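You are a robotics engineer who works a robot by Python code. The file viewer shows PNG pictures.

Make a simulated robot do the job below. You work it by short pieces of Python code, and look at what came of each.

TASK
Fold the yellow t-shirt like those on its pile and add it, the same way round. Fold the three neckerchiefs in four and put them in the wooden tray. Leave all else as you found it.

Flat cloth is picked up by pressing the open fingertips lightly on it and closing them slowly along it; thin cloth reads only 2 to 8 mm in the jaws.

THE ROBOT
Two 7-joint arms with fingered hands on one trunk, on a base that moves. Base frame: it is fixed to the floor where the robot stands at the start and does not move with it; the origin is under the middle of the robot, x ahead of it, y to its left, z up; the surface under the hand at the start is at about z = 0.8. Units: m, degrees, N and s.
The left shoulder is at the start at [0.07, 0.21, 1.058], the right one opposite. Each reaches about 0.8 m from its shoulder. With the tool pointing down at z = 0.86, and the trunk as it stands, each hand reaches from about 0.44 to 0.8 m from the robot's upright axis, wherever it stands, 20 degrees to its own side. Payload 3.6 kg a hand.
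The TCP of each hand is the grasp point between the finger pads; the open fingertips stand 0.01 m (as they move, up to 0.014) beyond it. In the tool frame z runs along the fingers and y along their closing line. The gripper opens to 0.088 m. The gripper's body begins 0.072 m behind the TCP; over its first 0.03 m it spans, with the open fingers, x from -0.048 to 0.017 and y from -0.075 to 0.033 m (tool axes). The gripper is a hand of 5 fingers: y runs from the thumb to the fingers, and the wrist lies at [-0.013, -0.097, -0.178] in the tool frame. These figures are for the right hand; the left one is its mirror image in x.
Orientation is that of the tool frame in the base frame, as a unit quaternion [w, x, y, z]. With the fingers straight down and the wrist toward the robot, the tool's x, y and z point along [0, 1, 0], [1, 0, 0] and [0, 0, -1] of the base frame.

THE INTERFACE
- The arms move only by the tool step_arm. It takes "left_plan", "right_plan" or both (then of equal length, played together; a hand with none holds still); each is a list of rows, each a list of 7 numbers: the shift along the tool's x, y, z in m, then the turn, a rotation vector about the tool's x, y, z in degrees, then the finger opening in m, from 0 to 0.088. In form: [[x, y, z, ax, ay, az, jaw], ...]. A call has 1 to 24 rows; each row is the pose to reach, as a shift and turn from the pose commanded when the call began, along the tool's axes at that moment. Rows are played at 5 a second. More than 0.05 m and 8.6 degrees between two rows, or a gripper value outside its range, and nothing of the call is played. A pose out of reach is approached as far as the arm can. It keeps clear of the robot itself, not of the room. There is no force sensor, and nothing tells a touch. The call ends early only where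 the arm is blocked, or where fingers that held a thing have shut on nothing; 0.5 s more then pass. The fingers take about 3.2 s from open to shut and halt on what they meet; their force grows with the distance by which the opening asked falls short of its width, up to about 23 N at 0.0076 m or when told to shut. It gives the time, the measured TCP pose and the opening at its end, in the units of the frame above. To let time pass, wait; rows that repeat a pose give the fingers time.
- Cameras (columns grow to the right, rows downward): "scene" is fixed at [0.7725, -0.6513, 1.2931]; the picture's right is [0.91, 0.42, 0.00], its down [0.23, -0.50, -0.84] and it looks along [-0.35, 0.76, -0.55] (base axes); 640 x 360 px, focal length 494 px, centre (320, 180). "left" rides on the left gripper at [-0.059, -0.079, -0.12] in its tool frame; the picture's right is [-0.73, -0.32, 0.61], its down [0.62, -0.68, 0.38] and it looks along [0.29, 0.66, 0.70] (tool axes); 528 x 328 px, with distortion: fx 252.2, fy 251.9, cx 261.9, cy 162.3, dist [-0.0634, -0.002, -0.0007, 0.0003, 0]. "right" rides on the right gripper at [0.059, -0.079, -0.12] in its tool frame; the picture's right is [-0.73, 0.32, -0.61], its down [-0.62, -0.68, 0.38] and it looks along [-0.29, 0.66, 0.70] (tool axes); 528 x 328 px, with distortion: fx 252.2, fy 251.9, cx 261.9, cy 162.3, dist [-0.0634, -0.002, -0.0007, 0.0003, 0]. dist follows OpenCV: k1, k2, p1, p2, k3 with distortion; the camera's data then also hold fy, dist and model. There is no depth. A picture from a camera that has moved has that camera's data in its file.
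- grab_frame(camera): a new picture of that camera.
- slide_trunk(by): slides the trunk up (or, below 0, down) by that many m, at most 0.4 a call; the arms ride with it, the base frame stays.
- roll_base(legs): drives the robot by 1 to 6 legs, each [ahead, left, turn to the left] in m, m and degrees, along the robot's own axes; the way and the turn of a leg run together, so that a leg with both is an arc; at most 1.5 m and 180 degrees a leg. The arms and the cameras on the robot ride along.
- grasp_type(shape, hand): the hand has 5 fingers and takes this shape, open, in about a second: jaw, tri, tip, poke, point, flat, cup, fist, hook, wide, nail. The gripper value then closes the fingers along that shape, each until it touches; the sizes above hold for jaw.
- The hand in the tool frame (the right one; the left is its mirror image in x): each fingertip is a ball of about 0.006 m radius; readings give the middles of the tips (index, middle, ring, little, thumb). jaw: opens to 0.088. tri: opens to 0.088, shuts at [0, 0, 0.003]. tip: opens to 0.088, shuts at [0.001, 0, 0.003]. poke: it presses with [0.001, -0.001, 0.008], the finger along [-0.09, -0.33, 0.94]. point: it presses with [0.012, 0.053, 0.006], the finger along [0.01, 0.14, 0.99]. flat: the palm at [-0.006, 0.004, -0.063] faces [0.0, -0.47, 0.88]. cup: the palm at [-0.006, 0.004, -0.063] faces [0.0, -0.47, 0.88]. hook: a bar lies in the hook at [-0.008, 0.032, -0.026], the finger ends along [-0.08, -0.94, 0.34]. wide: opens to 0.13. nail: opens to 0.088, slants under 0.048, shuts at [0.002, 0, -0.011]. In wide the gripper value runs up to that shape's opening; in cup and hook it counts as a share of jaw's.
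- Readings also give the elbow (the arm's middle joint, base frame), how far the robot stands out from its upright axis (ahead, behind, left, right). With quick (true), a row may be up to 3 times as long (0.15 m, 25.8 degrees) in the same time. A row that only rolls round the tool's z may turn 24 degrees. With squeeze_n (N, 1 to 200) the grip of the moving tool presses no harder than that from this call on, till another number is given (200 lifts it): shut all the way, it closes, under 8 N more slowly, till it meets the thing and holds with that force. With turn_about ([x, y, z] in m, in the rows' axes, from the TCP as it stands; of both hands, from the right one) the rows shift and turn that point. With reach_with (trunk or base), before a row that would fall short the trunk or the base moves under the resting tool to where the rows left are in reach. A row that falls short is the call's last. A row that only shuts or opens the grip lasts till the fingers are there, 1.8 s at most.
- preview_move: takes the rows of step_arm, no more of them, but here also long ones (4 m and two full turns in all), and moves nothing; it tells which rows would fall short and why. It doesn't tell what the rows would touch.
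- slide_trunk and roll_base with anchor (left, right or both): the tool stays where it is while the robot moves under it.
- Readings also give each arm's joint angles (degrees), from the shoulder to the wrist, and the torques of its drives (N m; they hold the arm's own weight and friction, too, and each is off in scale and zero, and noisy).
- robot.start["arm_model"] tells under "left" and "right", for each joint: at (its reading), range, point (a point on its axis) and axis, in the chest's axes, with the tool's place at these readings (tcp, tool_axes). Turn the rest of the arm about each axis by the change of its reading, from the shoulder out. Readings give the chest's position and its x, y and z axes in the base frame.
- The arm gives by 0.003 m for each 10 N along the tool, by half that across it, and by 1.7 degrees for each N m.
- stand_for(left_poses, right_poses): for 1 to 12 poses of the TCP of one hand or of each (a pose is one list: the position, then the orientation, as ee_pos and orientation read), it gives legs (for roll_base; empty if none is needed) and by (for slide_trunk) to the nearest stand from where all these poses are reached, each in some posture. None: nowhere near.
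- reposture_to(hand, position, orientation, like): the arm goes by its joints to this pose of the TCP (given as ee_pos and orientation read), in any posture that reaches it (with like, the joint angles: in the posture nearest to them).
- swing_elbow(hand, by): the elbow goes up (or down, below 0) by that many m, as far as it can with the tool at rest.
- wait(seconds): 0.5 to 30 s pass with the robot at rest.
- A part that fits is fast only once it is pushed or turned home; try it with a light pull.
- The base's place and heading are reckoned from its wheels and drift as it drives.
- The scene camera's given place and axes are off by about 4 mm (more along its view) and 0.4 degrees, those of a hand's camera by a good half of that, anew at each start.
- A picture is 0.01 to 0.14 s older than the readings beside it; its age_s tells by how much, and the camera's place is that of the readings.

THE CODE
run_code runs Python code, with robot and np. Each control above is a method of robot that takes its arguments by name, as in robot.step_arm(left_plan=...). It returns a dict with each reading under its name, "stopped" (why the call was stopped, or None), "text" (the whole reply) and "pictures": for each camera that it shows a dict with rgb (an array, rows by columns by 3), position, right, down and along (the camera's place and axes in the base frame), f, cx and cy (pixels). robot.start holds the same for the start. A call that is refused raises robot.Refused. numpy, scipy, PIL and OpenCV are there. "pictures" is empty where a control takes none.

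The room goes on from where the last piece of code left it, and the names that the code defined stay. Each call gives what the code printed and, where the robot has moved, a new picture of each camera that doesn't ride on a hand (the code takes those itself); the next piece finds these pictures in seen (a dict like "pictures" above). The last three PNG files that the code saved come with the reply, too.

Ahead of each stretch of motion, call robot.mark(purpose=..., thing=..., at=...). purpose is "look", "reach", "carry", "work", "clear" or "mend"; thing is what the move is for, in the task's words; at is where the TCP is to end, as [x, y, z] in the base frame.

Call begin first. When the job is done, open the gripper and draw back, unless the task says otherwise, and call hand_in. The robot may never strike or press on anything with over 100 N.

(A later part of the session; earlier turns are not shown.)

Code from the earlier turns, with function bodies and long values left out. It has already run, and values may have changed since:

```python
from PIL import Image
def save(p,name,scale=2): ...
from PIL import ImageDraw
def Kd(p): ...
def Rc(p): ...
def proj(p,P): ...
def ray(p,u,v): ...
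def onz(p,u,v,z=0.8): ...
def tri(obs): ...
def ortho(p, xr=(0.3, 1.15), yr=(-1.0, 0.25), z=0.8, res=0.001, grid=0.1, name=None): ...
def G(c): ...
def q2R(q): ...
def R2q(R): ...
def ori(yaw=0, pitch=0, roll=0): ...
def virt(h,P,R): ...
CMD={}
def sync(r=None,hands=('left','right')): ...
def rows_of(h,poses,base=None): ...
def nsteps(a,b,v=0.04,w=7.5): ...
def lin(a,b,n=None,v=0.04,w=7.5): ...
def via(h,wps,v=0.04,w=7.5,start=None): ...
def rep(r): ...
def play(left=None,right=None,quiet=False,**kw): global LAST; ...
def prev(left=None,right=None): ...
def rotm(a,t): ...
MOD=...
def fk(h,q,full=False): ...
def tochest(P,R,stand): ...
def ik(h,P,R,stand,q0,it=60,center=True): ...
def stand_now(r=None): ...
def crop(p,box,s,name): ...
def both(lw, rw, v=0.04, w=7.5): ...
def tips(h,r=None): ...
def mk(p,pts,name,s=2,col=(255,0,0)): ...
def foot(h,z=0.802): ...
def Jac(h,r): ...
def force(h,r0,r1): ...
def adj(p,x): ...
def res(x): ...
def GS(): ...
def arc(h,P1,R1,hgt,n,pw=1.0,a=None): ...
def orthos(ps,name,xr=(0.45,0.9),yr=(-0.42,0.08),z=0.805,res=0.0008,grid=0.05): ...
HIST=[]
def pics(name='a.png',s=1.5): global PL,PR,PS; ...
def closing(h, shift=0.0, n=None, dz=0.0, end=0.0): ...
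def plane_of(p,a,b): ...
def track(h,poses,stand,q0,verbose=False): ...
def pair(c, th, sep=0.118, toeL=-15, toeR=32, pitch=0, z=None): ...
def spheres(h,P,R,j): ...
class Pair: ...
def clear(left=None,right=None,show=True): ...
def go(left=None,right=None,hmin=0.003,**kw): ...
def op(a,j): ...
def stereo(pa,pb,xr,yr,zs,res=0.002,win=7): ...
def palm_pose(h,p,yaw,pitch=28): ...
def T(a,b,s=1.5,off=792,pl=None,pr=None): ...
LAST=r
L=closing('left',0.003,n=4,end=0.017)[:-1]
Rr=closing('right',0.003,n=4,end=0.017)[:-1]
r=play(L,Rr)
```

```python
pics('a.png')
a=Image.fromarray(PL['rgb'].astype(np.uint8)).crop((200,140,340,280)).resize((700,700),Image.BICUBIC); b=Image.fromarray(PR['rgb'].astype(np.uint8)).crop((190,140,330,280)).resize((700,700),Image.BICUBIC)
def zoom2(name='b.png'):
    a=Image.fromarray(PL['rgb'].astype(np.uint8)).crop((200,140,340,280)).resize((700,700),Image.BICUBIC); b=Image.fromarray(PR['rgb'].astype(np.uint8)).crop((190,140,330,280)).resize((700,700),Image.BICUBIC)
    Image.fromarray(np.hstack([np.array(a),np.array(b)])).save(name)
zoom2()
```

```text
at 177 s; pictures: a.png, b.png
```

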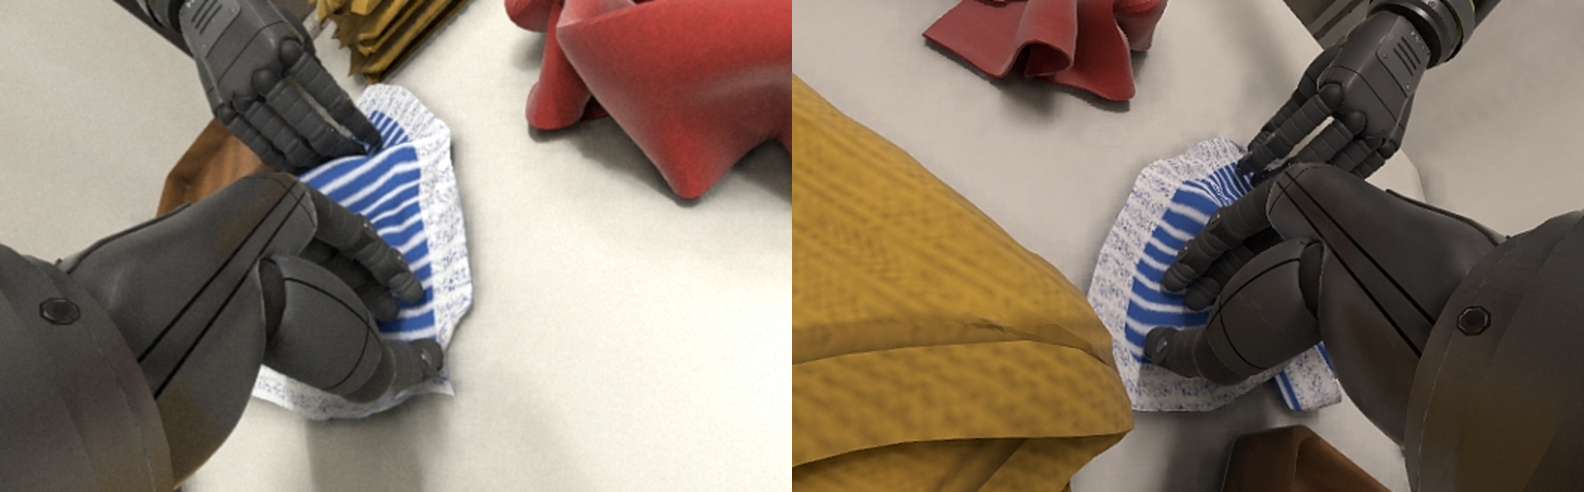

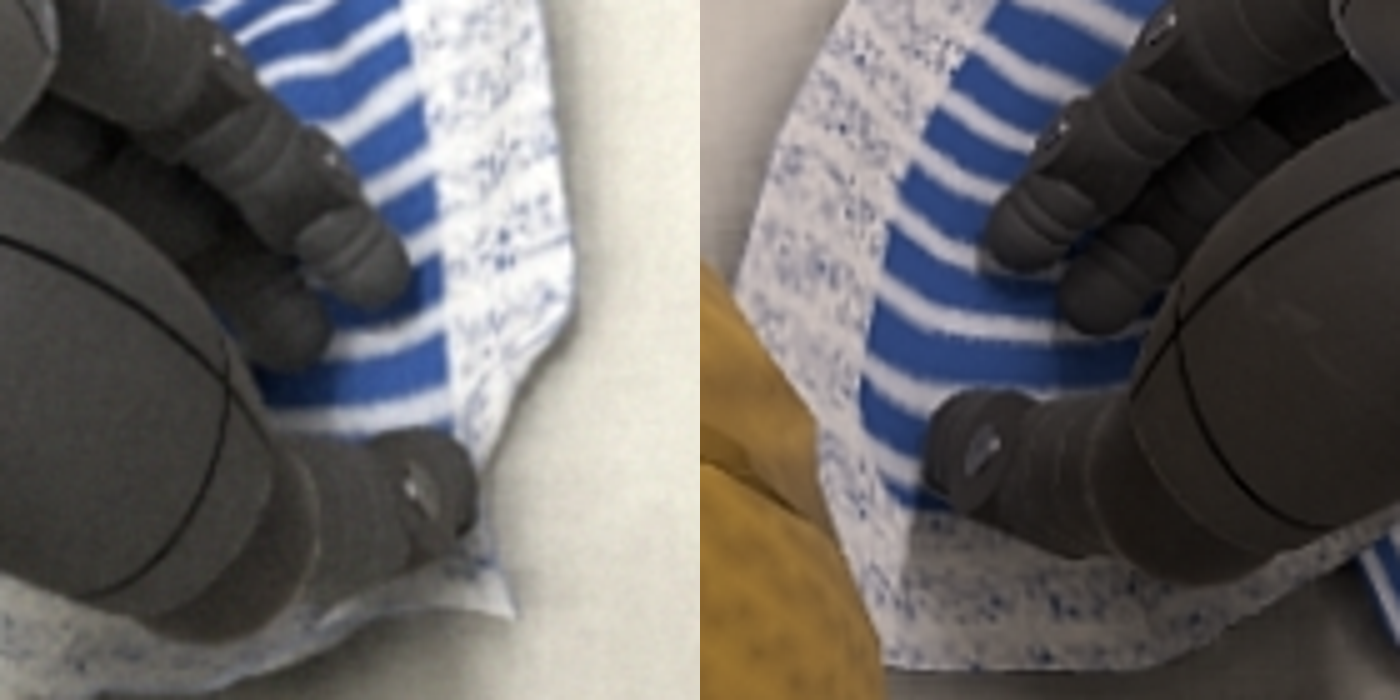

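```python
h0=HIST[-3]; h1=HIST[-1]
def ov(p,pts,**kw):
    I=ortho(p,**kw); D=ImageDraw.Draw(I)
    for P in pts:
        c=(kw['yr'][1]-P[1])/kw['res']; r_=(kw['xr'][1]-P[0])/kw['res']; D.ellipse([c-4,r_-4,c+4,r_+4],outline=(255,0,0),width=2)
    return np.array(I)
kw=dict(xr=(0.54,0.68),yr=(-0.64,-0.50),z=0.802,res=0.0003,grid=0.02)
top=np.hstack([ov(h0[1],[],**kw),ov(h1[1],tips('right'),**kw)])
kw=dict(xr=(0.54,0.68),yr=(-0.51,-0.37),z=0.802,res=0.0003,grid=0.02)
bot=np.hstack([ov(h0[0],[],**kw),ov(h1[0],tips('left'),**kw)])
Image.fromarray(np.vstack([top,bot])).save('a.png')
```

```text
at 177 s; pictures: a.png
```

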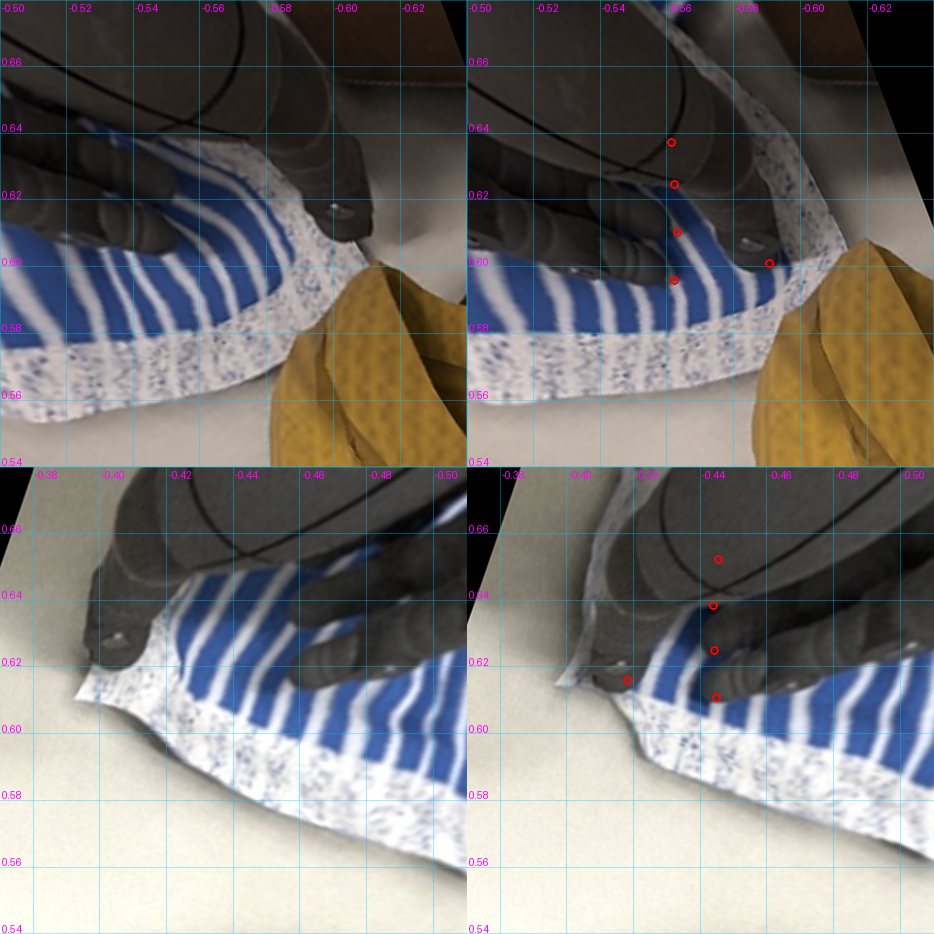

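```python
L=closing('left',0.002,n=5)
Rr=via('right',[((0.601,-0.578,0.817),None,0.022,0.006)])
Rr+=lin(Rr[-1],(np.array([0.603,-0.576,0.819]),ori(90,3),0.056),6)
Rr+=lin(Rr[-1],(np.array([0.603,-0.576,0.8085]),ori(90,3),0.056),3)
r=go(L,Rr)
for h in ('left','right'): print(r[h+'_fingertips'],tips(h)[:,2].round(4))
pics('a.png'); zoom2()
```

```text
clear: hands 0.042 (row 10) poles 0.102 (row 7) wall 0.291
left [ 0.6158 -0.4307  0.8091] err [-0.4 -0.7  2.4] ang 0.3 jaw 0.0 elbow [0.409, -0.149, 1.079] q [74.2, 31.6, -96.8, 74.5, 116.7, -46.5, -62.0]
right [ 0.6034 -0.5746  0.8124] err [0.4 1.4 3.9] ang 0.3 jaw 0.0567 elbow [0.396, -0.854, 1.079] q [73.9, 34.2, -96.2, 76.8, 118.1, -48.4, -65.4]
t 179.4 stopped None base [0.0726, -0.4917, -0.5] chest [0.074, -0.4924, 1.1572]
[[-0.0051, -0.0009, 0.0015], [0.0077, -0.001, 0.0024], [0.0229, -0.0022, 0.0009], [0.0358, -0.0001, -0.011], [0.0008, 0.0013, 0.0002]] [0.8075 0.8067 0.8082 0.8202 0.809 ]
[[0.0045, 0.034, 0.0028], [-0.0089, 0.0338, 0.0037], [-0.0231, 0.0337, 0.0006], [-0.0357, 0.0358, -0.0101], [-0.0001, -0.035, 0.0029]] [0.8116 0.8106 0.8137 0.8245 0.8075]
at 179 s; pictures: scene, a.png, b.png
```

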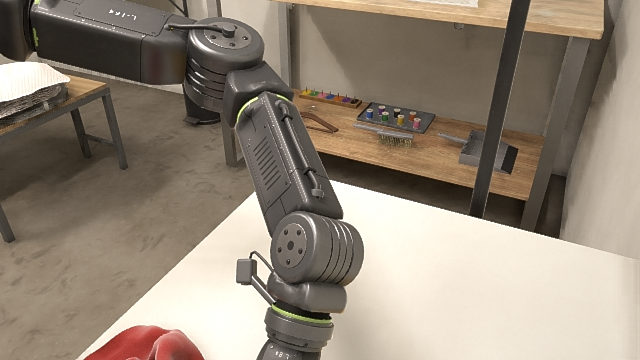

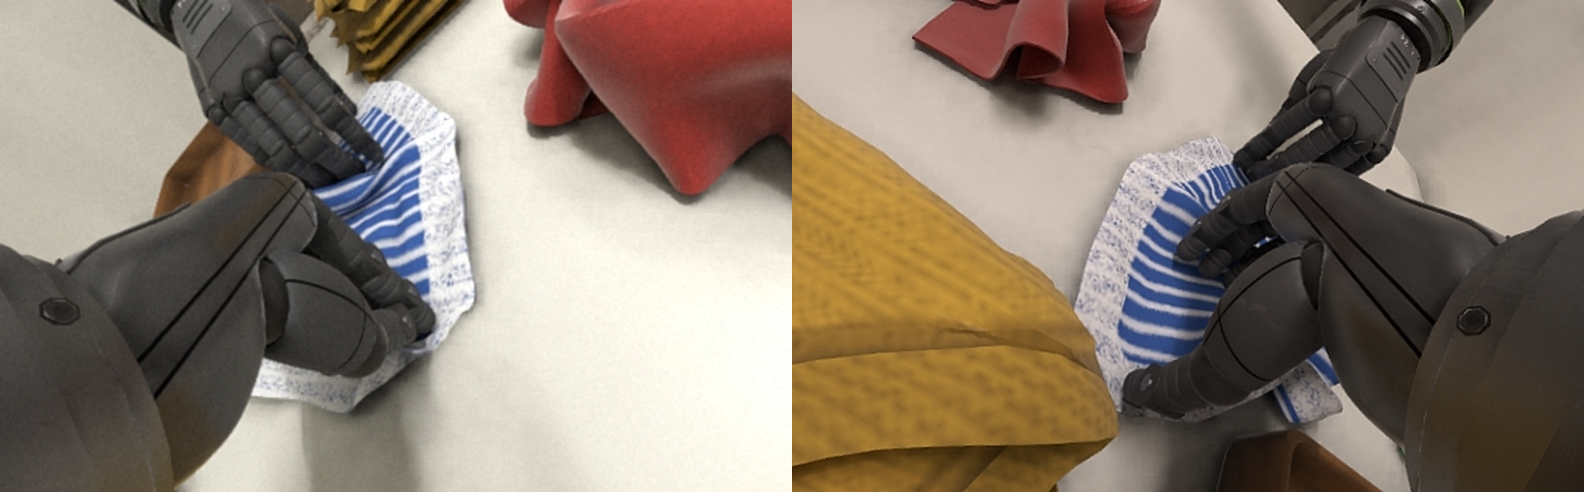

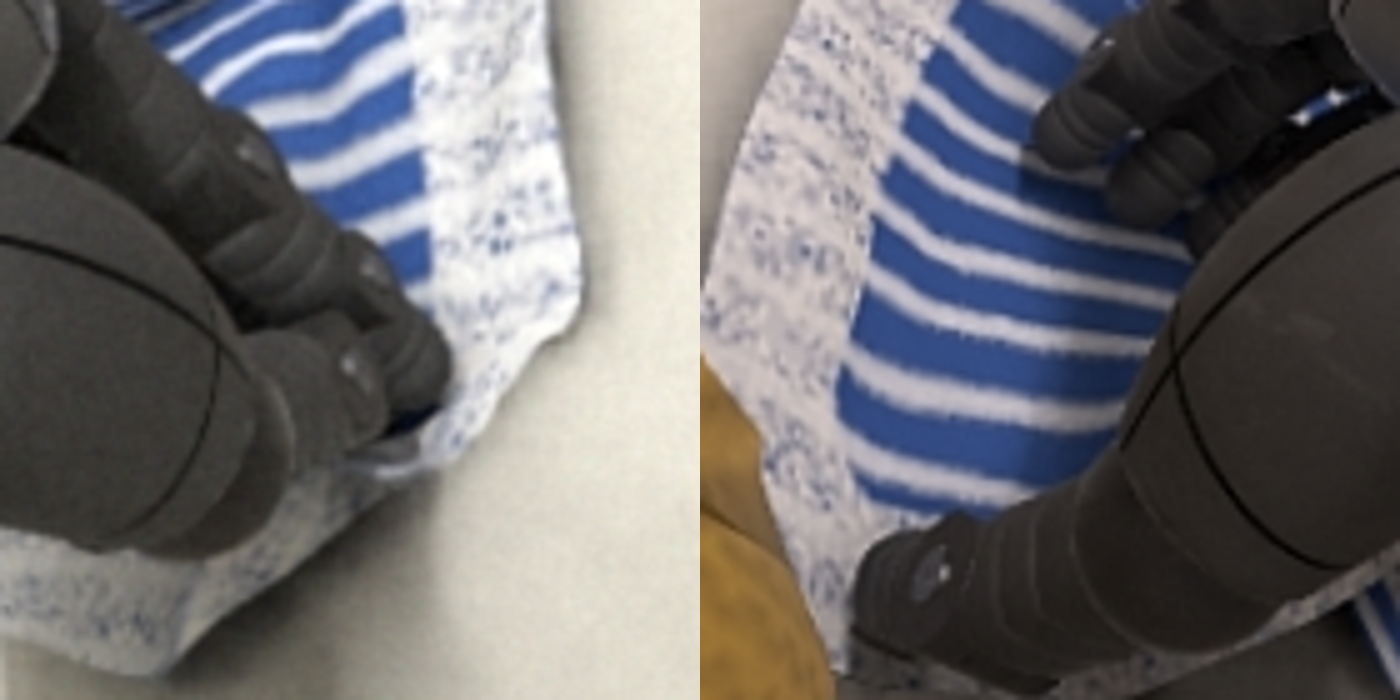

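```python
L=via('left',[((0.616,-0.430,0.822),None,0.008,0.005),((0.616,-0.425,0.845),ori(-88,1),0.05,0.003)])
a=(np.array([0.603,-0.576,0.8075]),ori(90,1),0.056)
Rr=[a]+lin(a,(np.array([0.603,-0.570,0.8075]),ori(90,1),0.032),8)
r=go(L,Rr)
for h in ('left','right'): print(r[h+'_fingertips'],tips(h)[:,2].round(4))
pics('a.png'); zoom2()
```

```text
clear: hands 0.035 (row 11) poles 0.108 (row 0) wall 0.291
left [ 0.6151 -0.4254  0.8456] err [-0.9 -0.4  0.6] ang 0.2 jaw 0.0483 elbow [0.41, -0.139, 1.105] q [79.7, 33.6, -98.6, 78.9, 116.3, -48.6, -57.0]
right [ 0.6038 -0.568   0.81  ] err [0.8 2.  2.5] ang 0.4 jaw 0.029 elbow [0.402, -0.847, 1.086] q [75.7, 32.7, -99.1, 76.9, 117.4, -47.1, -63.2]
t 182.4 stopped None base [0.0726, -0.4917, -0.5] chest [0.0745, -0.4921, 1.1575]
[[-0.0052, 0.0305, 0.0028], [0.0096, 0.0311, 0.0032], [0.0231, 0.0318, 0.0014], [0.0364, 0.0326, -0.0104], [0.0008, -0.0321, 0.0022]] [0.8433 0.8429 0.8448 0.8566 0.8429]
[[0.0052, 0.0193, 0.0025], [-0.0089, 0.0217, 0.0033], [-0.0228, 0.0154, 0.0], [-0.0363, 0.0172, -0.0098], [0.0018, -0.0151, 0.0008]] [0.808  0.8072 0.8104 0.8203 0.8088]
at 183 s; pictures: scene, a.png, b.png
```

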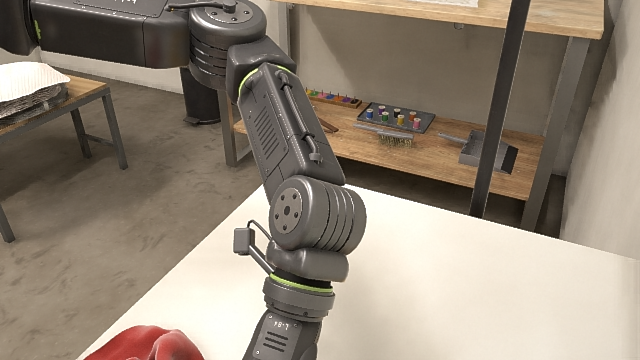

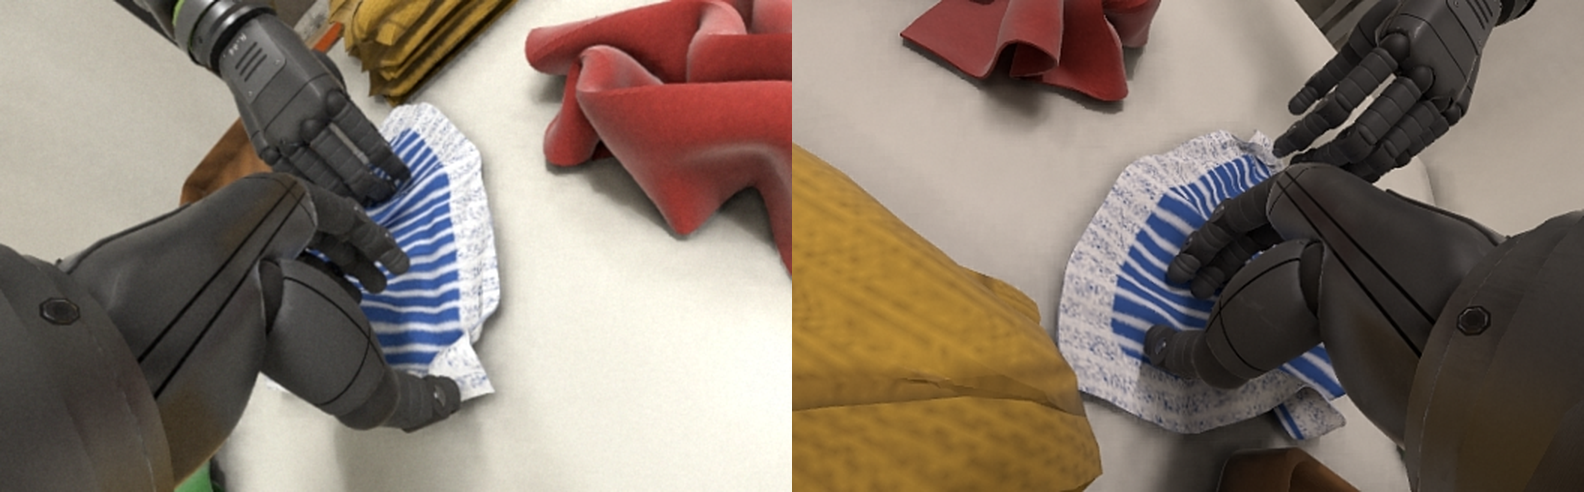

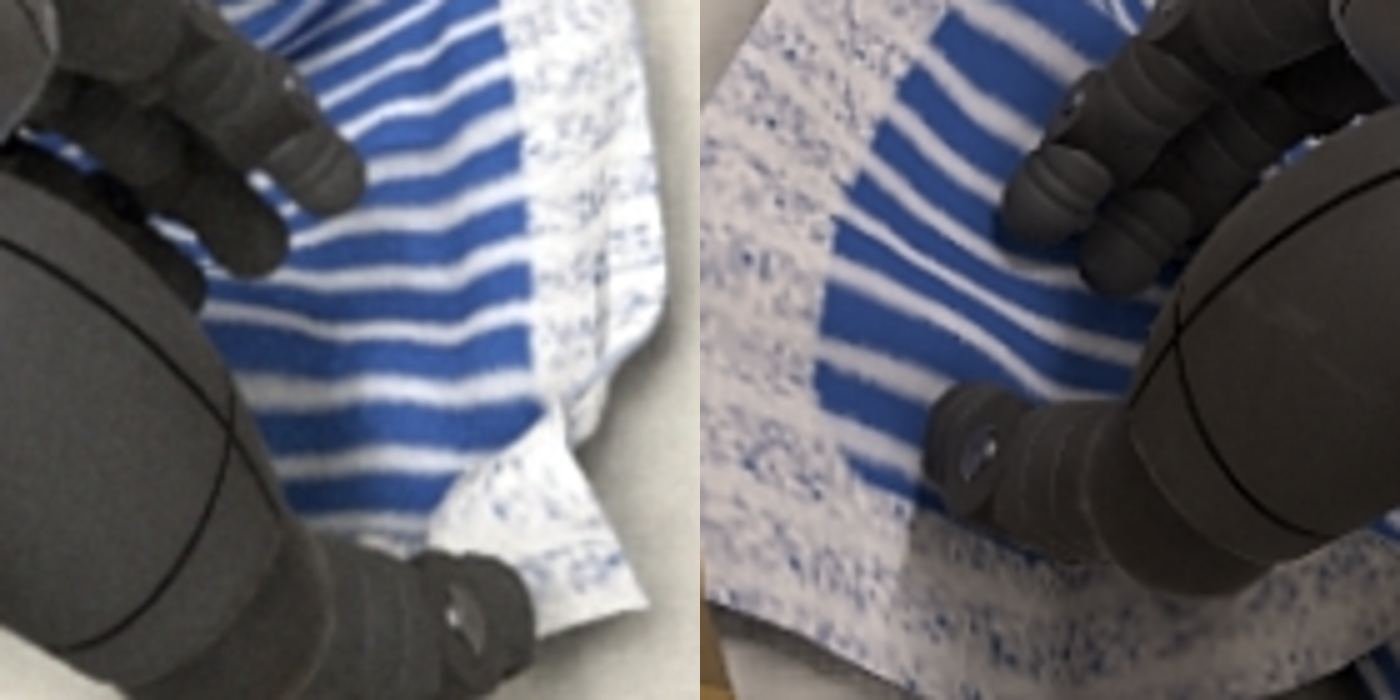

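```python
print('tip',onz(PL,329.1,260.5,0.803),'tent',onz(PL,311,219.5,0.812))
tipA=onz(PL,329.1,260.5,0.803)
Pl=np.array([tipA[0]+0.001,tipA[1]-0.022,0.8095])
L=via('left',[((Pl[0],Pl[1],0.82),ori(-88,1),0.036,0.009),(Pl,None,None,0.005)])
Rr=[(CMD['right'][0]+[0,0,0.002],ori(90,0.5),0.030)]
r=go(L,Rr)
r=play(closing('left',0.004,n=11),closing('right',0.004,n=10))
for h in ('left','right'): print(r[h+'_fingertips'],tips(h)[:,2].round(4))
pics('a.png'); zoom2()
```

```text
tip [ 0.61126228 -0.39506512  0.803     ] tent [ 0.60691406 -0.42183758  0.812     ]
clear: hands 0.036 (row 0) poles 0.114 (row 0) wall 0.292
left [ 0.6116 -0.4175  0.8104] err [-0.7 -0.4  0.9] ang 0.2 jaw 0.0357 elbow [0.406, -0.14, 1.084] q [75.2, 33.5, -97.9, 76.6, 115.5, -47.0, -60.7]
right [ 0.6032 -0.5691  0.8107] err [0.2 0.9 1.2] ang 0.5 jaw 0.0304 elbow [0.402, -0.848, 1.088] q [76.1, 32.8, -99.5, 77.5, 116.8, -47.0, -62.5]
t 185.1 stopped None base [0.0726, -0.4917, -0.5] chest [0.0747, -0.4922, 1.1575]
left [ 0.6121 -0.4214  0.8104] err [-0.3 -0.3  0.8] ang 0.2 jaw 0.0007 elbow [0.407, -0.143, 1.084] q [75.2, 32.9, -97.9, 76.3, 115.3, -46.9, -60.3]
right [ 0.6033 -0.5648  0.8107] err [0.3 1.2 1.2] ang 0.6 jaw 0.0 elbow [0.403, -0.845, 1.087] q [76.1, 32.3, -99.4, 77.2, 116.6, -46.9, -62.1]
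t 194.0 stopped None base [0.0726, -0.4917, -0.5] chest [0.0746, -0.4923, 1.1575]
[[-0.0069, 0.0054, 0.0022], [0.0097, 0.0048, 0.0019], [0.0231, 0.0014, 0.0001], [0.0358, 0.0037, -0.0099], [-0.001, -0.0018, 0.0011]] [0.8083 0.8086 0.8103 0.8203 0.8093]
[[0.0045, 0.0047, 0.0044], [-0.0094, -0.0012, 0.0029], [-0.0231, -0.0021, 0.0008], [-0.036, -0.0002, -0.0101], [0.0006, 0.002, 0.0008]] [0.8064 0.8078 0.81   0.821  0.8099]
at 194 s; pictures: scene, a.png, b.png
```

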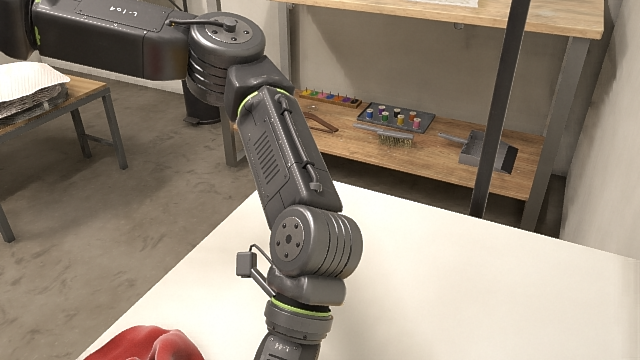

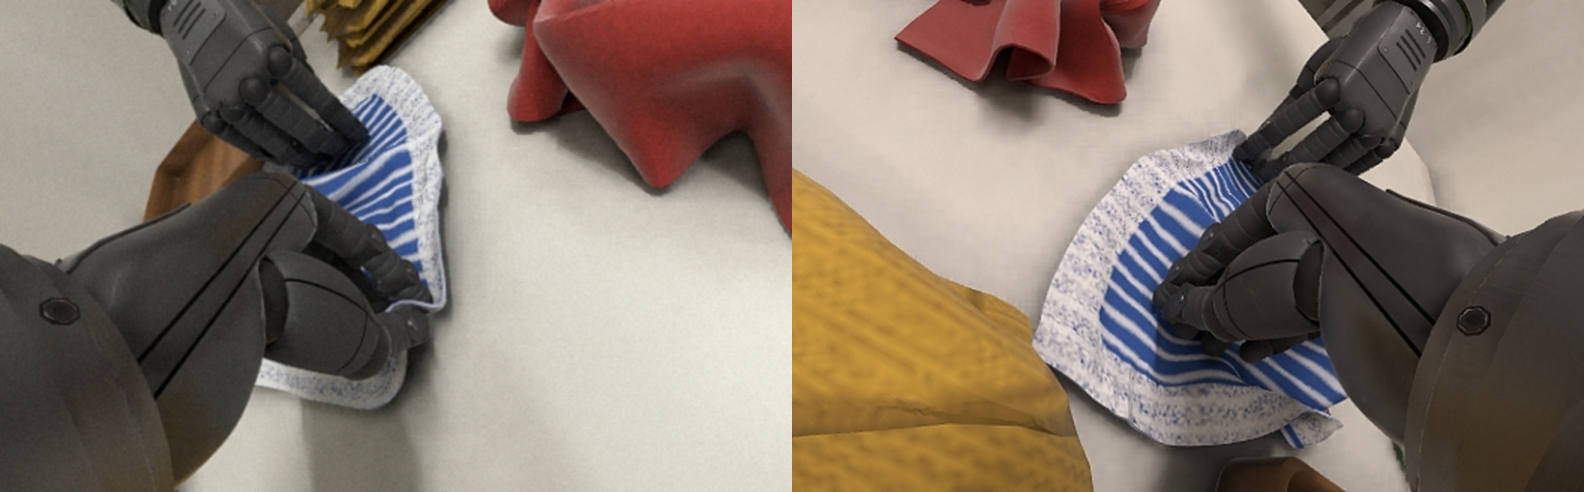

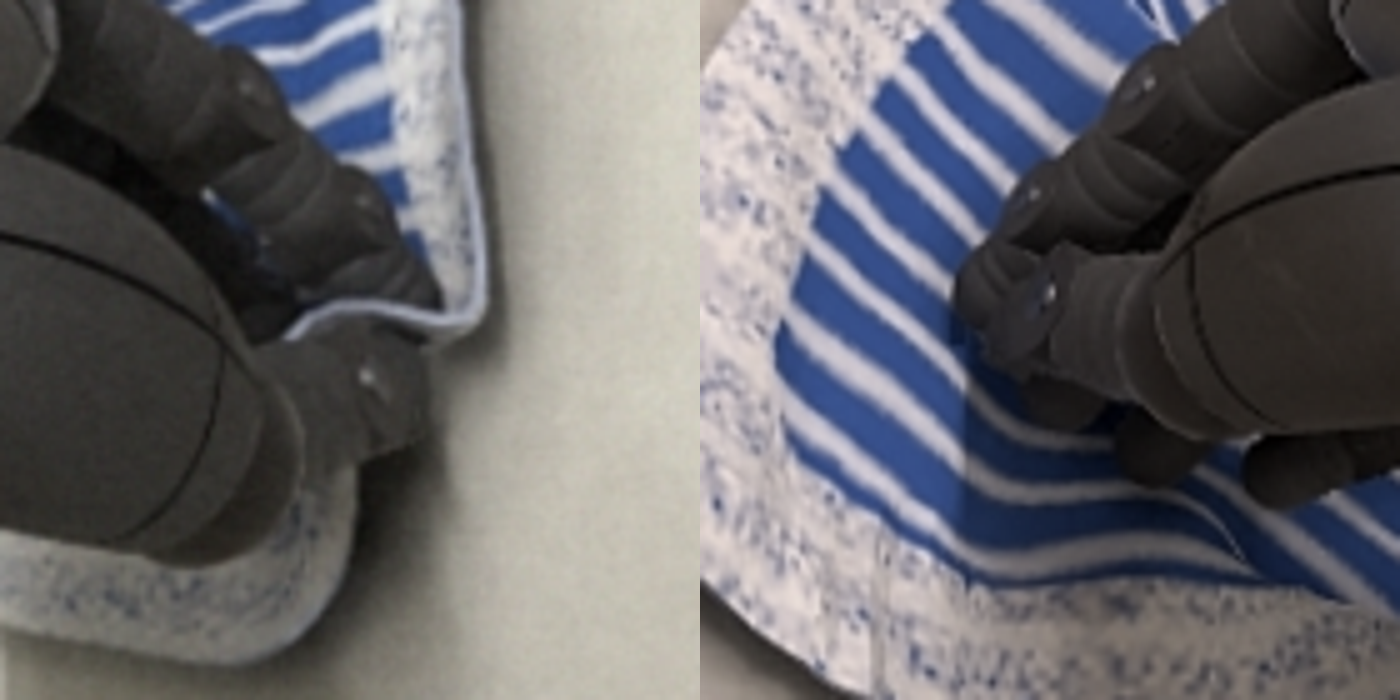

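```python
r=go(right=via('right',[((0.603,-0.566,0.822),None,0.008,0.006),((0.60,-0.585,0.855),ori(88,4),0.04,0.008)]))
pics('a.png'); zoom2(); crop(PL,(200,10,340,150),6,'c.png')
```

```text
clear: hands 0.062 (row 0) poles 0.098 (row 7) wall 0.294
left [ 0.6122 -0.4216  0.8104] err [-0.2 -0.5  0.8] ang 0.2 jaw 0.0003 elbow [0.407, -0.143, 1.084] q [75.2, 32.9, -97.9, 76.3, 115.3, -46.9, -60.2]
right [ 0.6002 -0.5846  0.8554] err [0.2 0.4 0.4] ang 0.5 jaw 0.0378 elbow [0.388, -0.876, 1.102] q [78.2, 39.1, -95.9, 83.9, 118.2, -48.6, -60.4]
t 198.8 stopped None base [0.0726, -0.4917, -0.5] chest [0.0748, -0.4924, 1.1575]
at 199 s; pictures: scene, a.png, b.png, c.png
```

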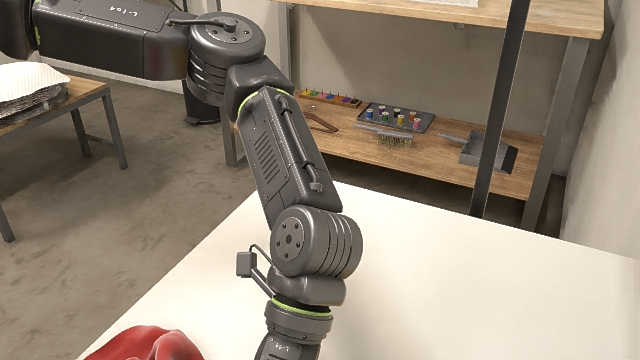

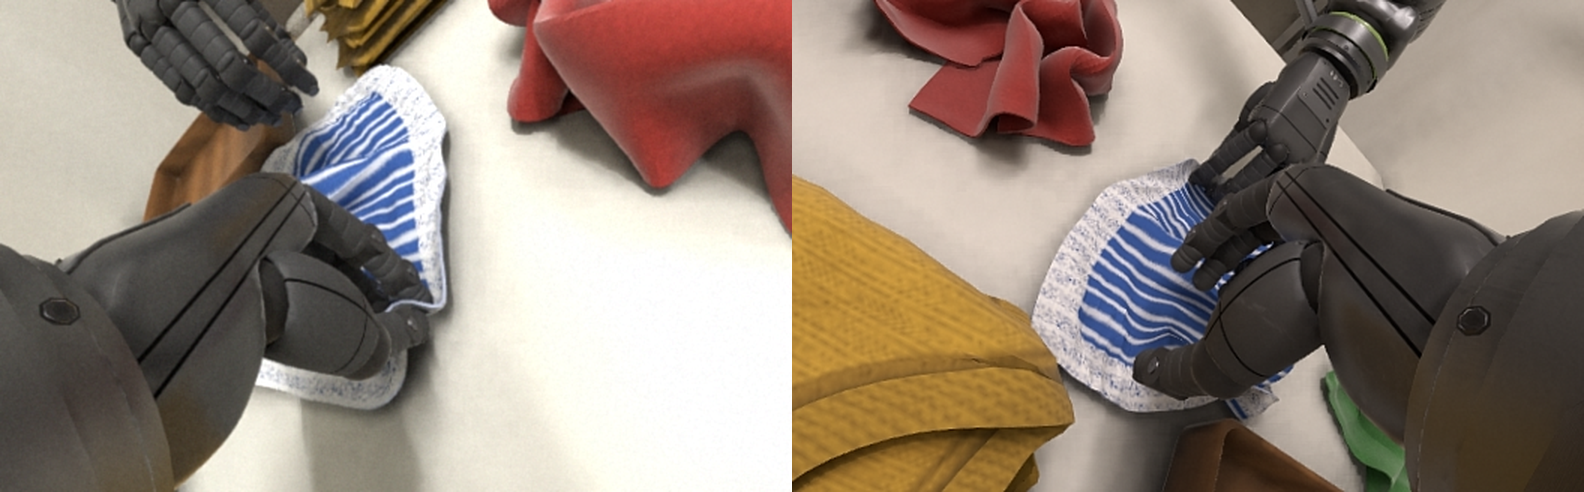

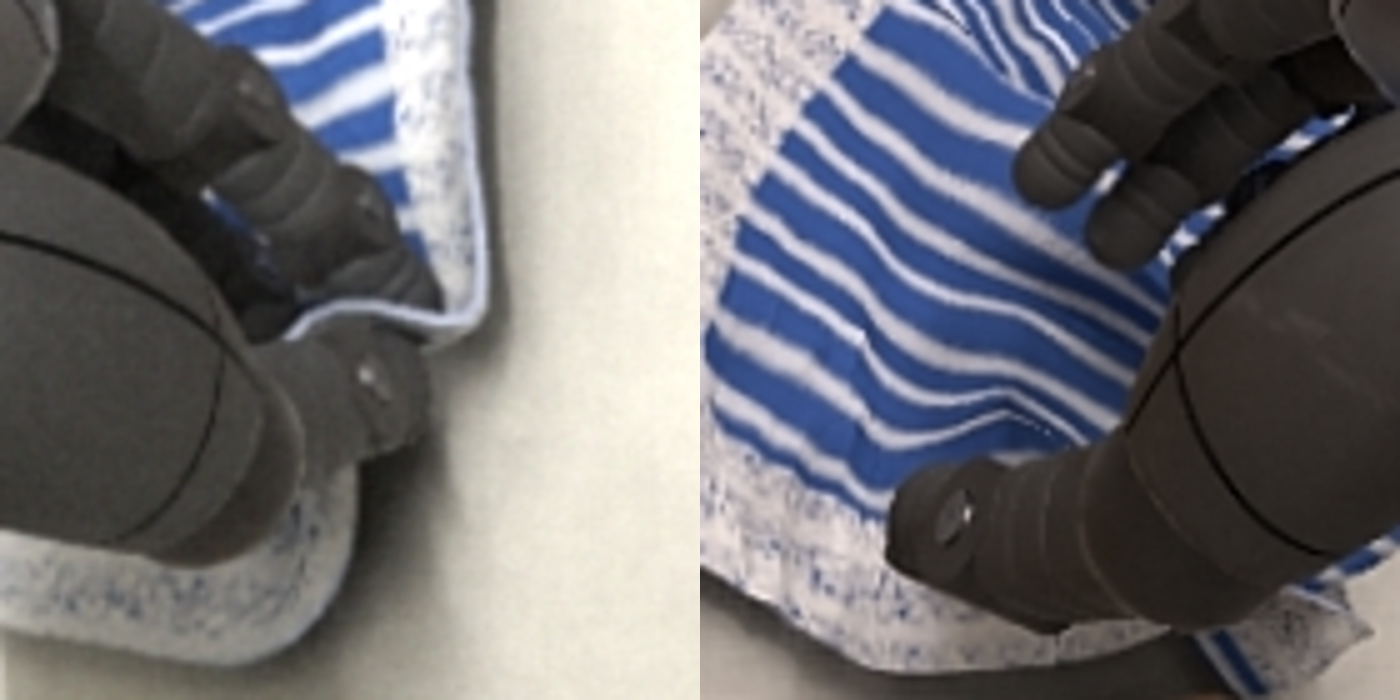

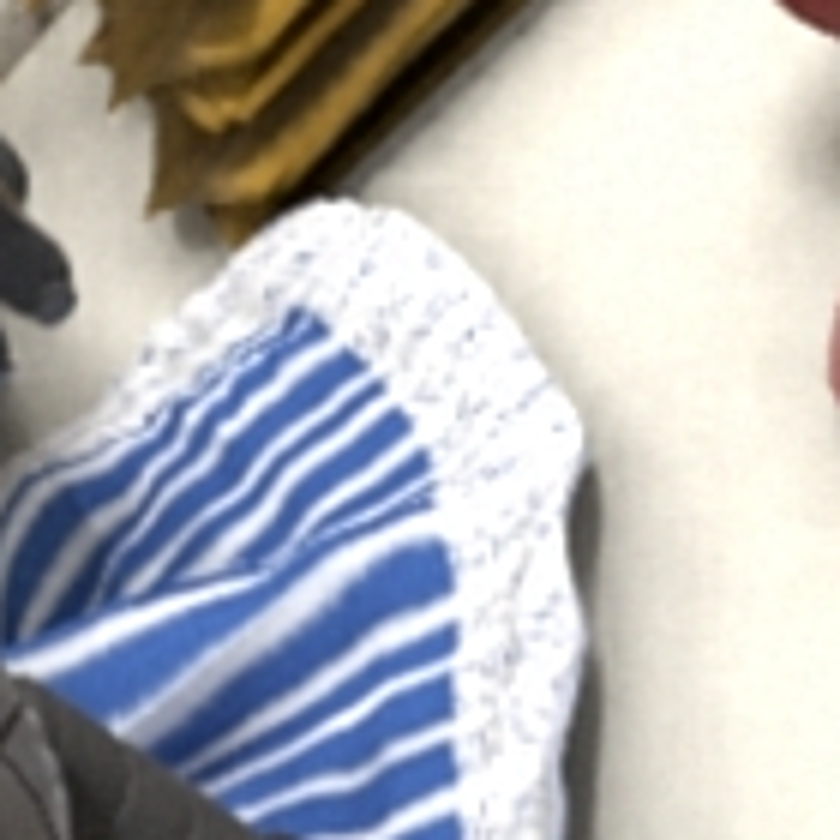

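```python
pics('a.png')
print(CMD['left'][0],CMD['right'][0])
import inspect
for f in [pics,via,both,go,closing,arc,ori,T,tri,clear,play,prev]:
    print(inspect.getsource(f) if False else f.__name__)
save(PS,'b.png',2)
```

```text
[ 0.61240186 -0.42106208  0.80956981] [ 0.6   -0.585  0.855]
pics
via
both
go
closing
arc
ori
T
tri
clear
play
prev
at 199 s; pictures: a.png, b.png
```

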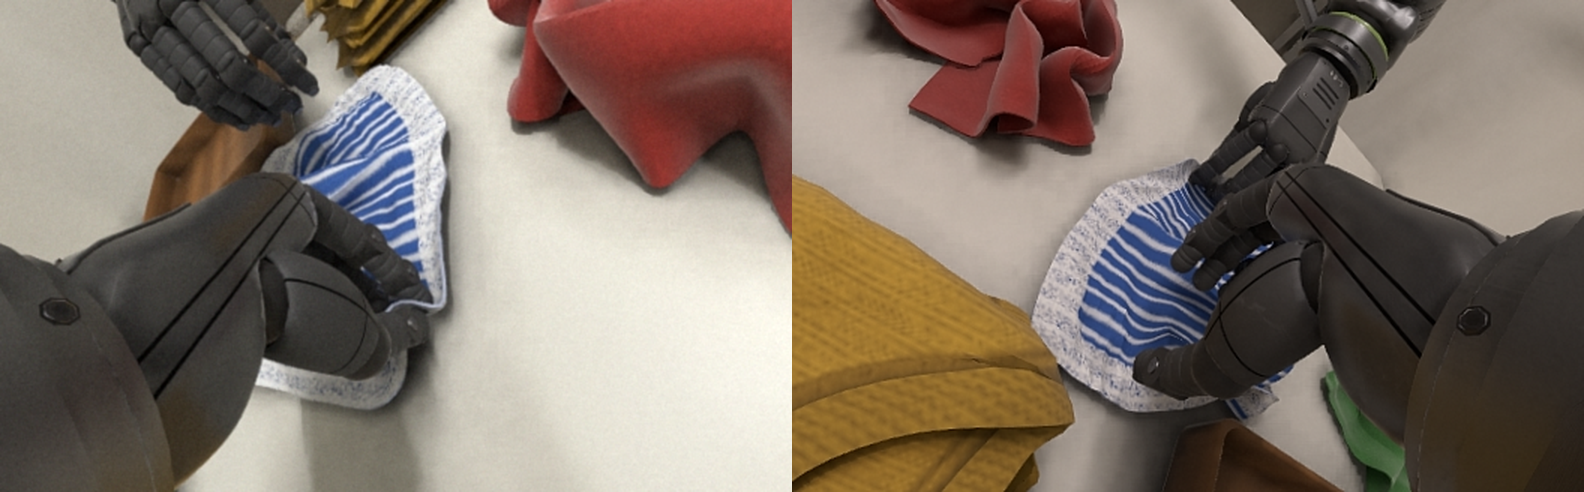

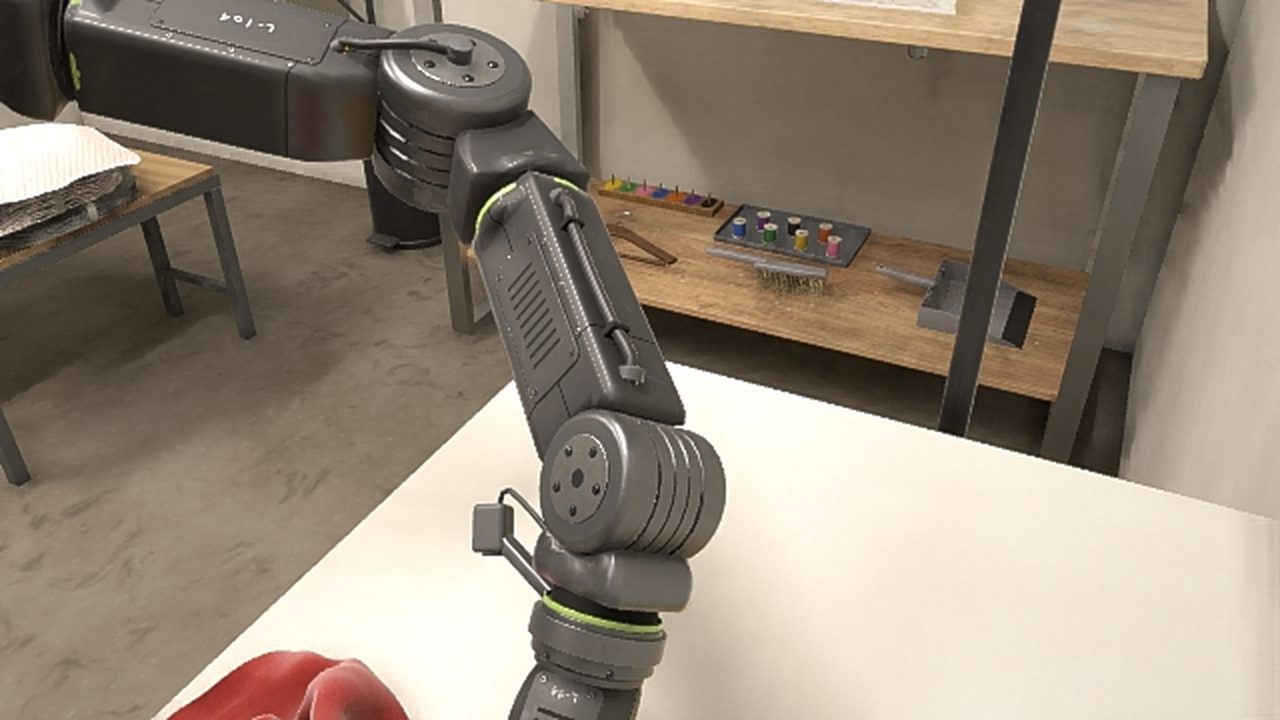

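```python
print(T((377,92),(1080,333)))
print(T((385,67),(1035,345)))
a=crop(PL,(180,10,330,130),6,'a.png'); b=crop(PR,(130,90,340,290),4,'b.png')
print(PL['position'],PR['position'])
print(tips('right'),tips('left'))
import inspect
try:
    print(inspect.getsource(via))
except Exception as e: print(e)
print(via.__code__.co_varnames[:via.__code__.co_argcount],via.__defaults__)
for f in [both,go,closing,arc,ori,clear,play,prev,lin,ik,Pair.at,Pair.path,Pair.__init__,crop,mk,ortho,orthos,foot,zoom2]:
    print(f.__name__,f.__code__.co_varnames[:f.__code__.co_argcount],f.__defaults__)
```

```text
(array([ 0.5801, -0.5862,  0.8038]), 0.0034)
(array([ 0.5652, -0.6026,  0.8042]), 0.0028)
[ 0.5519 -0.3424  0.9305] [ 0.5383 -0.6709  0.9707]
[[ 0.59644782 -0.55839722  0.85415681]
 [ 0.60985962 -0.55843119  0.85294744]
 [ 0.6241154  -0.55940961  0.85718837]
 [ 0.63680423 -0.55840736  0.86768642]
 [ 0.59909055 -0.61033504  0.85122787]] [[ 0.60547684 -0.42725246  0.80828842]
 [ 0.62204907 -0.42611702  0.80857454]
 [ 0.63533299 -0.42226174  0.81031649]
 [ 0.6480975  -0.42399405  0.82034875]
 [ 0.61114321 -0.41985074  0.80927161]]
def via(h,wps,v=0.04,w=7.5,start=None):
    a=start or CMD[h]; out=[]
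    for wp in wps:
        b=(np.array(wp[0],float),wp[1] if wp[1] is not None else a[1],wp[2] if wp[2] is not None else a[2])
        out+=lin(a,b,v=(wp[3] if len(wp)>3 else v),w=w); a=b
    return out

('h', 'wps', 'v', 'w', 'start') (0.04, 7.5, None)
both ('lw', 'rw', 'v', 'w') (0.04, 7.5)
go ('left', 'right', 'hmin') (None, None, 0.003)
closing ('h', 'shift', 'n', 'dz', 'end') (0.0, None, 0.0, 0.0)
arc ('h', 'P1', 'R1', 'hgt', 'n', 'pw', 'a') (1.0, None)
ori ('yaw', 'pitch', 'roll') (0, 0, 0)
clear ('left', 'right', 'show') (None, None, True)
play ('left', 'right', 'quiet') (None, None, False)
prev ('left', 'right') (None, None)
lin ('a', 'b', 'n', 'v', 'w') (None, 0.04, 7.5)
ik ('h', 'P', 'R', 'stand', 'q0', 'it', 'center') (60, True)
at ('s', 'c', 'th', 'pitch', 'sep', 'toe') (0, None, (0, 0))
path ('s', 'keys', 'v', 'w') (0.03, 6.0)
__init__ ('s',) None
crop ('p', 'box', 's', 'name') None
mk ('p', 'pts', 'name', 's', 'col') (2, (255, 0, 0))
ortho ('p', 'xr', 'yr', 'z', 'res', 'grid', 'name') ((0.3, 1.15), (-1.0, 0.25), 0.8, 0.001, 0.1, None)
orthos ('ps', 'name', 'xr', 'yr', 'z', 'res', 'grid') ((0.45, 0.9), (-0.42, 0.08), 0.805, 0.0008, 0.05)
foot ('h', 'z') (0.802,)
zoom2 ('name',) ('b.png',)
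at 199 s; pictures: a.png, b.png
```

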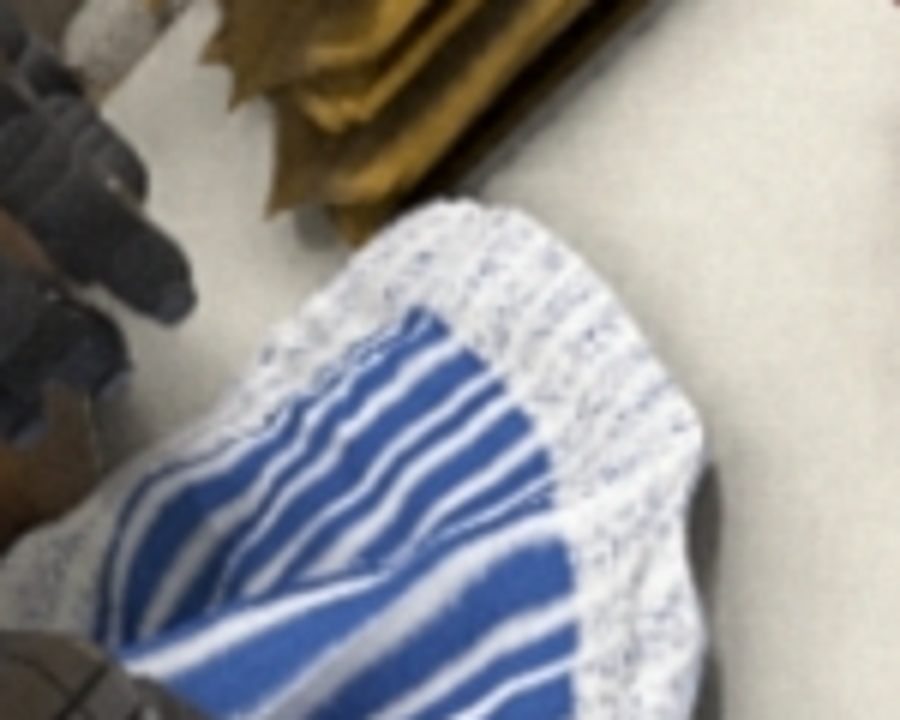

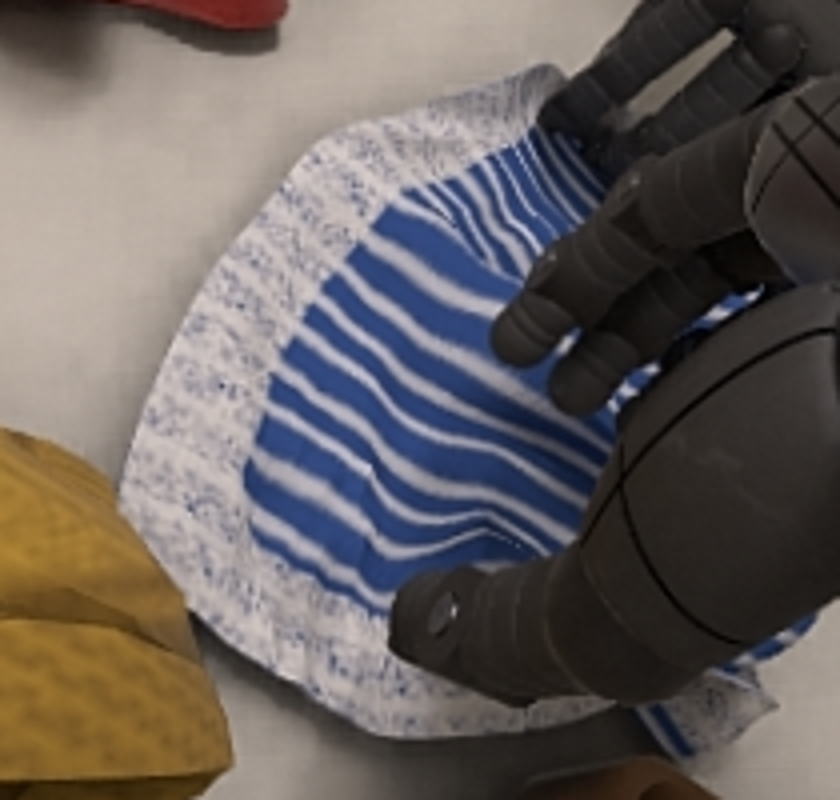

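```python
qL=LAST['left_joint angles']; qR=LAST['right_joint angles']
print(MOD['left']['rng'].T)
def tst(h,P,R,stand,q0,lab=''):
    q,e,a,mg=ik(h,np.array(P,float),R,stand,q0,it=120); print(lab,h,np.round(P,3),q.round(),'e%.3f a%.1f m%.0f'%(e,a,mg)); return q
for st in [(0.0,-0.15,0,1.1575),(0.0,-0.15,0,1.25),(-0.05,-0.15,0,1.2)]:
    print(st)
    q0=[115,45,-110,119,68,-70,80]
    for yaw in(-30,0):
      for roll in (-30,-45,-70):
        tst('left',(0.52,-0.10,1.20),ori(yaw,0,roll),st,qL,'yaw%d roll%d'%(yaw,roll))
    for yaw in (-30,0,30,60):
        tst('right',(0.52,-0.2,0.96),ori(yaw,0,90),st,qR,'hs yaw%d'%yaw)
    for p in (35,55,75):
        tst('left',(0.49,0.07,0.80),ori(-88,p),st,qL,'edge p%d'%p)
```

```text
[[ -66.  -23. -147.    2. -164.  -81. -172.]
 [ 170.  147.  147.  144.  164.   81.  172.]]
(0.0, -0.15, 0, 1.1575)
yaw-30 roll-30 left [ 0.52 -0.1   1.2 ] [108.  41. -82.  91. 113. -64.  34.] e0.000 a0.0 m17
yaw-30 roll-45 left [ 0.52 -0.1   1.2 ] [ 96.  42. -69.  90. 117. -63.  35.] e0.000 a0.0 m18
yaw-30 roll-70 left [ 0.52 -0.1   1.2 ] [ 72.  39. -45.  90. 119. -62.  39.] e0.000 a0.0 m19
yaw0 roll-30 left [ 0.52 -0.1   1.2 ] [120.  42. -92. 106.  91. -62.  80.] e0.000 a0.0 m19
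yaw0 roll-45 left [ 0.52 -0.1   1.2 ] [107.  49. -81. 110.  87. -55.  85.] e0.000 a0.0 m26
yaw0 roll-70 left [ 0.52 -0.1   1.2 ] [ 93.  57. -76. 116.  82. -31.  95.] e0.000 a0.0 m28
hs yaw-30 right [ 0.52 -0.2   0.96] [ 35.  46. -69. 119. 137.  43.   3.] e0.000 a0.0 m25
hs yaw0 right [ 0.52 -0.2   0.96] [ 14.  29. -23. 104.  95. -29.  31.] e0.000 a0.0 m40
hs yaw30 right [ 0.52 -0.2   0.96] [ 32.  25. -27.  77. 121. -65.   8.] e0.000 a0.0 m16
hs yaw60 right [ 0.52 -0.2   0.96] [ 65.  27. -81.  54. 164. -81. -15.] e0.023 a5.1 m0
edge p35 left [0.49 0.07 0.8 ] [  34.   44.  -43.   63.  131.  -77. -101.] e0.000 a0.0 m4
edge p55 left [0.49 0.07 0.8 ] [  40.   45.  -64.   54.  164.  -81. -120.] e0.013 a3.1 m0
edge p75 left [0.49 0.07 0.8 ] [  24.   41.  -42.   60.  164.  -81. -117.] e0.046 a11.0 m0
(0.0, -0.15, 0, 1.25)
yaw-30 roll-30 left [ 0.52 -0.1   1.2 ] [ 95.  44. -80. 100. 102. -57.  36.] e0.000 a0.0 m24
yaw-30 roll-45 left [ 0.52 -0.1   1.2 ] [ 82.  45. -67.  97. 109. -57.  32.] e0.000 a0.0 m24
yaw-30 roll-70 left [ 0.52 -0.1   1.2 ] [ 58.  39. -42.  92. 115. -59.  31.] e0.000 a0.0 m22
yaw0 roll-30 left [ 0.52 -0.1   1.2 ] [106.  46. -91. 114.  75. -58.  87.] e0.000 a0.0 m23
yaw0 roll-45 left [ 0.52 -0.1   1.2 ] [ 91.  52. -79. 117.  72. -50.  89.] e0.000 a0.0 m27
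yaw0 roll-70 left [ 0.52 -0.1   1.2 ] [ 128.   49. -137.  118.  133.   11.   51.] e0.000 a0.0 m10
hs yaw-30 right [ 0.52 -0.2   0.96] [ 10.  32. -46. 104. 113.  23.   7.] e0.000 a0.0 m40
hs yaw0 right [ 0.52 -0.2   0.96] [  7.  14. -12.  89. 101. -42.   5.] e0.000 a0.0 m37
hs yaw30 right [ 0.52 -0.2   0.96] [ 32.  19. -29.  58. 123. -71.  -9.] e0.000 a0.0 m10
hs yaw60 right [ 0.52 -0.2   0.96] [ 59.  23. -85.  46. 164. -81. -24.] e0.038 a7.9 m0
edge p35 left [0.49 0.07 0.8 ] [  44.   34.  -69.   32.  149.  -81. -124.] e0.001 a0.1 m0
edge p55 left [0.49 0.07 0.8 ] [  37.   38.  -67.   41.  164.  -81. -129.] e0.035 a7.6 m0
edge p75 left [0.49 0.07 0.8 ] [  25.   36.  -49.   49.  164.  -81. -126.] e0.071 a16.2 m0
(-0.05, -0.15, 0, 1.2)
yaw-30 roll-30 left [ 0.52 -0.1   1.2 ] [101.  36. -80.  81. 110. -63.  26.] e0.000 a0.0 m18
yaw-30 roll-45 left [ 0.52 -0.1   1.2 ] [ 90.  37. -68.  79. 115. -64.  26.] e0.000 a0.0 m17
yaw-30 roll-70 left [ 0.52 -0.1   1.2 ] [ 71.  33. -46.  76. 119. -65.  28.] e0.000 a0.0 m16
yaw0 roll-30 left [ 0.52 -0.1   1.2 ] [110.  39. -90.  98.  85. -59.  75.] e0.000 a0.0 m22
yaw0 roll-45 left [ 0.52 -0.1   1.2 ] [ 98.  45. -79. 102.  83. -51.  78.] e0.000 a0.0 m30
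yaw0 roll-70 left [ 0.52 -0.1   1.2 ] [ 85.  51. -74. 105.  85. -28.  82.] e0.000 a0.0 m39
hs yaw-30 right [ 0.52 -0.2   0.96] [ 33.  39. -64. 103. 128.  33.   9.] e0.000 a0.0 m36
hs yaw0 right [ 0.52 -0.2   0.96] [ 18.  16. -15.  86.  99. -40.  14.] e0.000 a0.0 m39
hs yaw30 right [ 0.52 -0.2   0.96] [ 43.  17. -30.  49. 123. -74.  -6.] e0.000 a0.0 m7
hs yaw60 right [ 0.52 -0.2   0.96] [ 65.  22. -83.  43. 164. -81. -18.] e0.050 a10.3 m0
edge p35 left [0.49 0.07 0.8 ] [  56.   33.  -88.   30.  164.  -81. -122.] e0.005 a0.9 m0
edge p55 left [0.49 0.07 0.8 ] [  44.   37.  -68.   40.  164.  -81. -122.] e0.037 a7.8 m0
edge p75 left [0.49 0.07 0.8 ] [  31.   35.  -47.   47.  164.  -81. -120.] e0.068 a15.4 m0
at 199 s; pictures: none, as the robot has not moved
```

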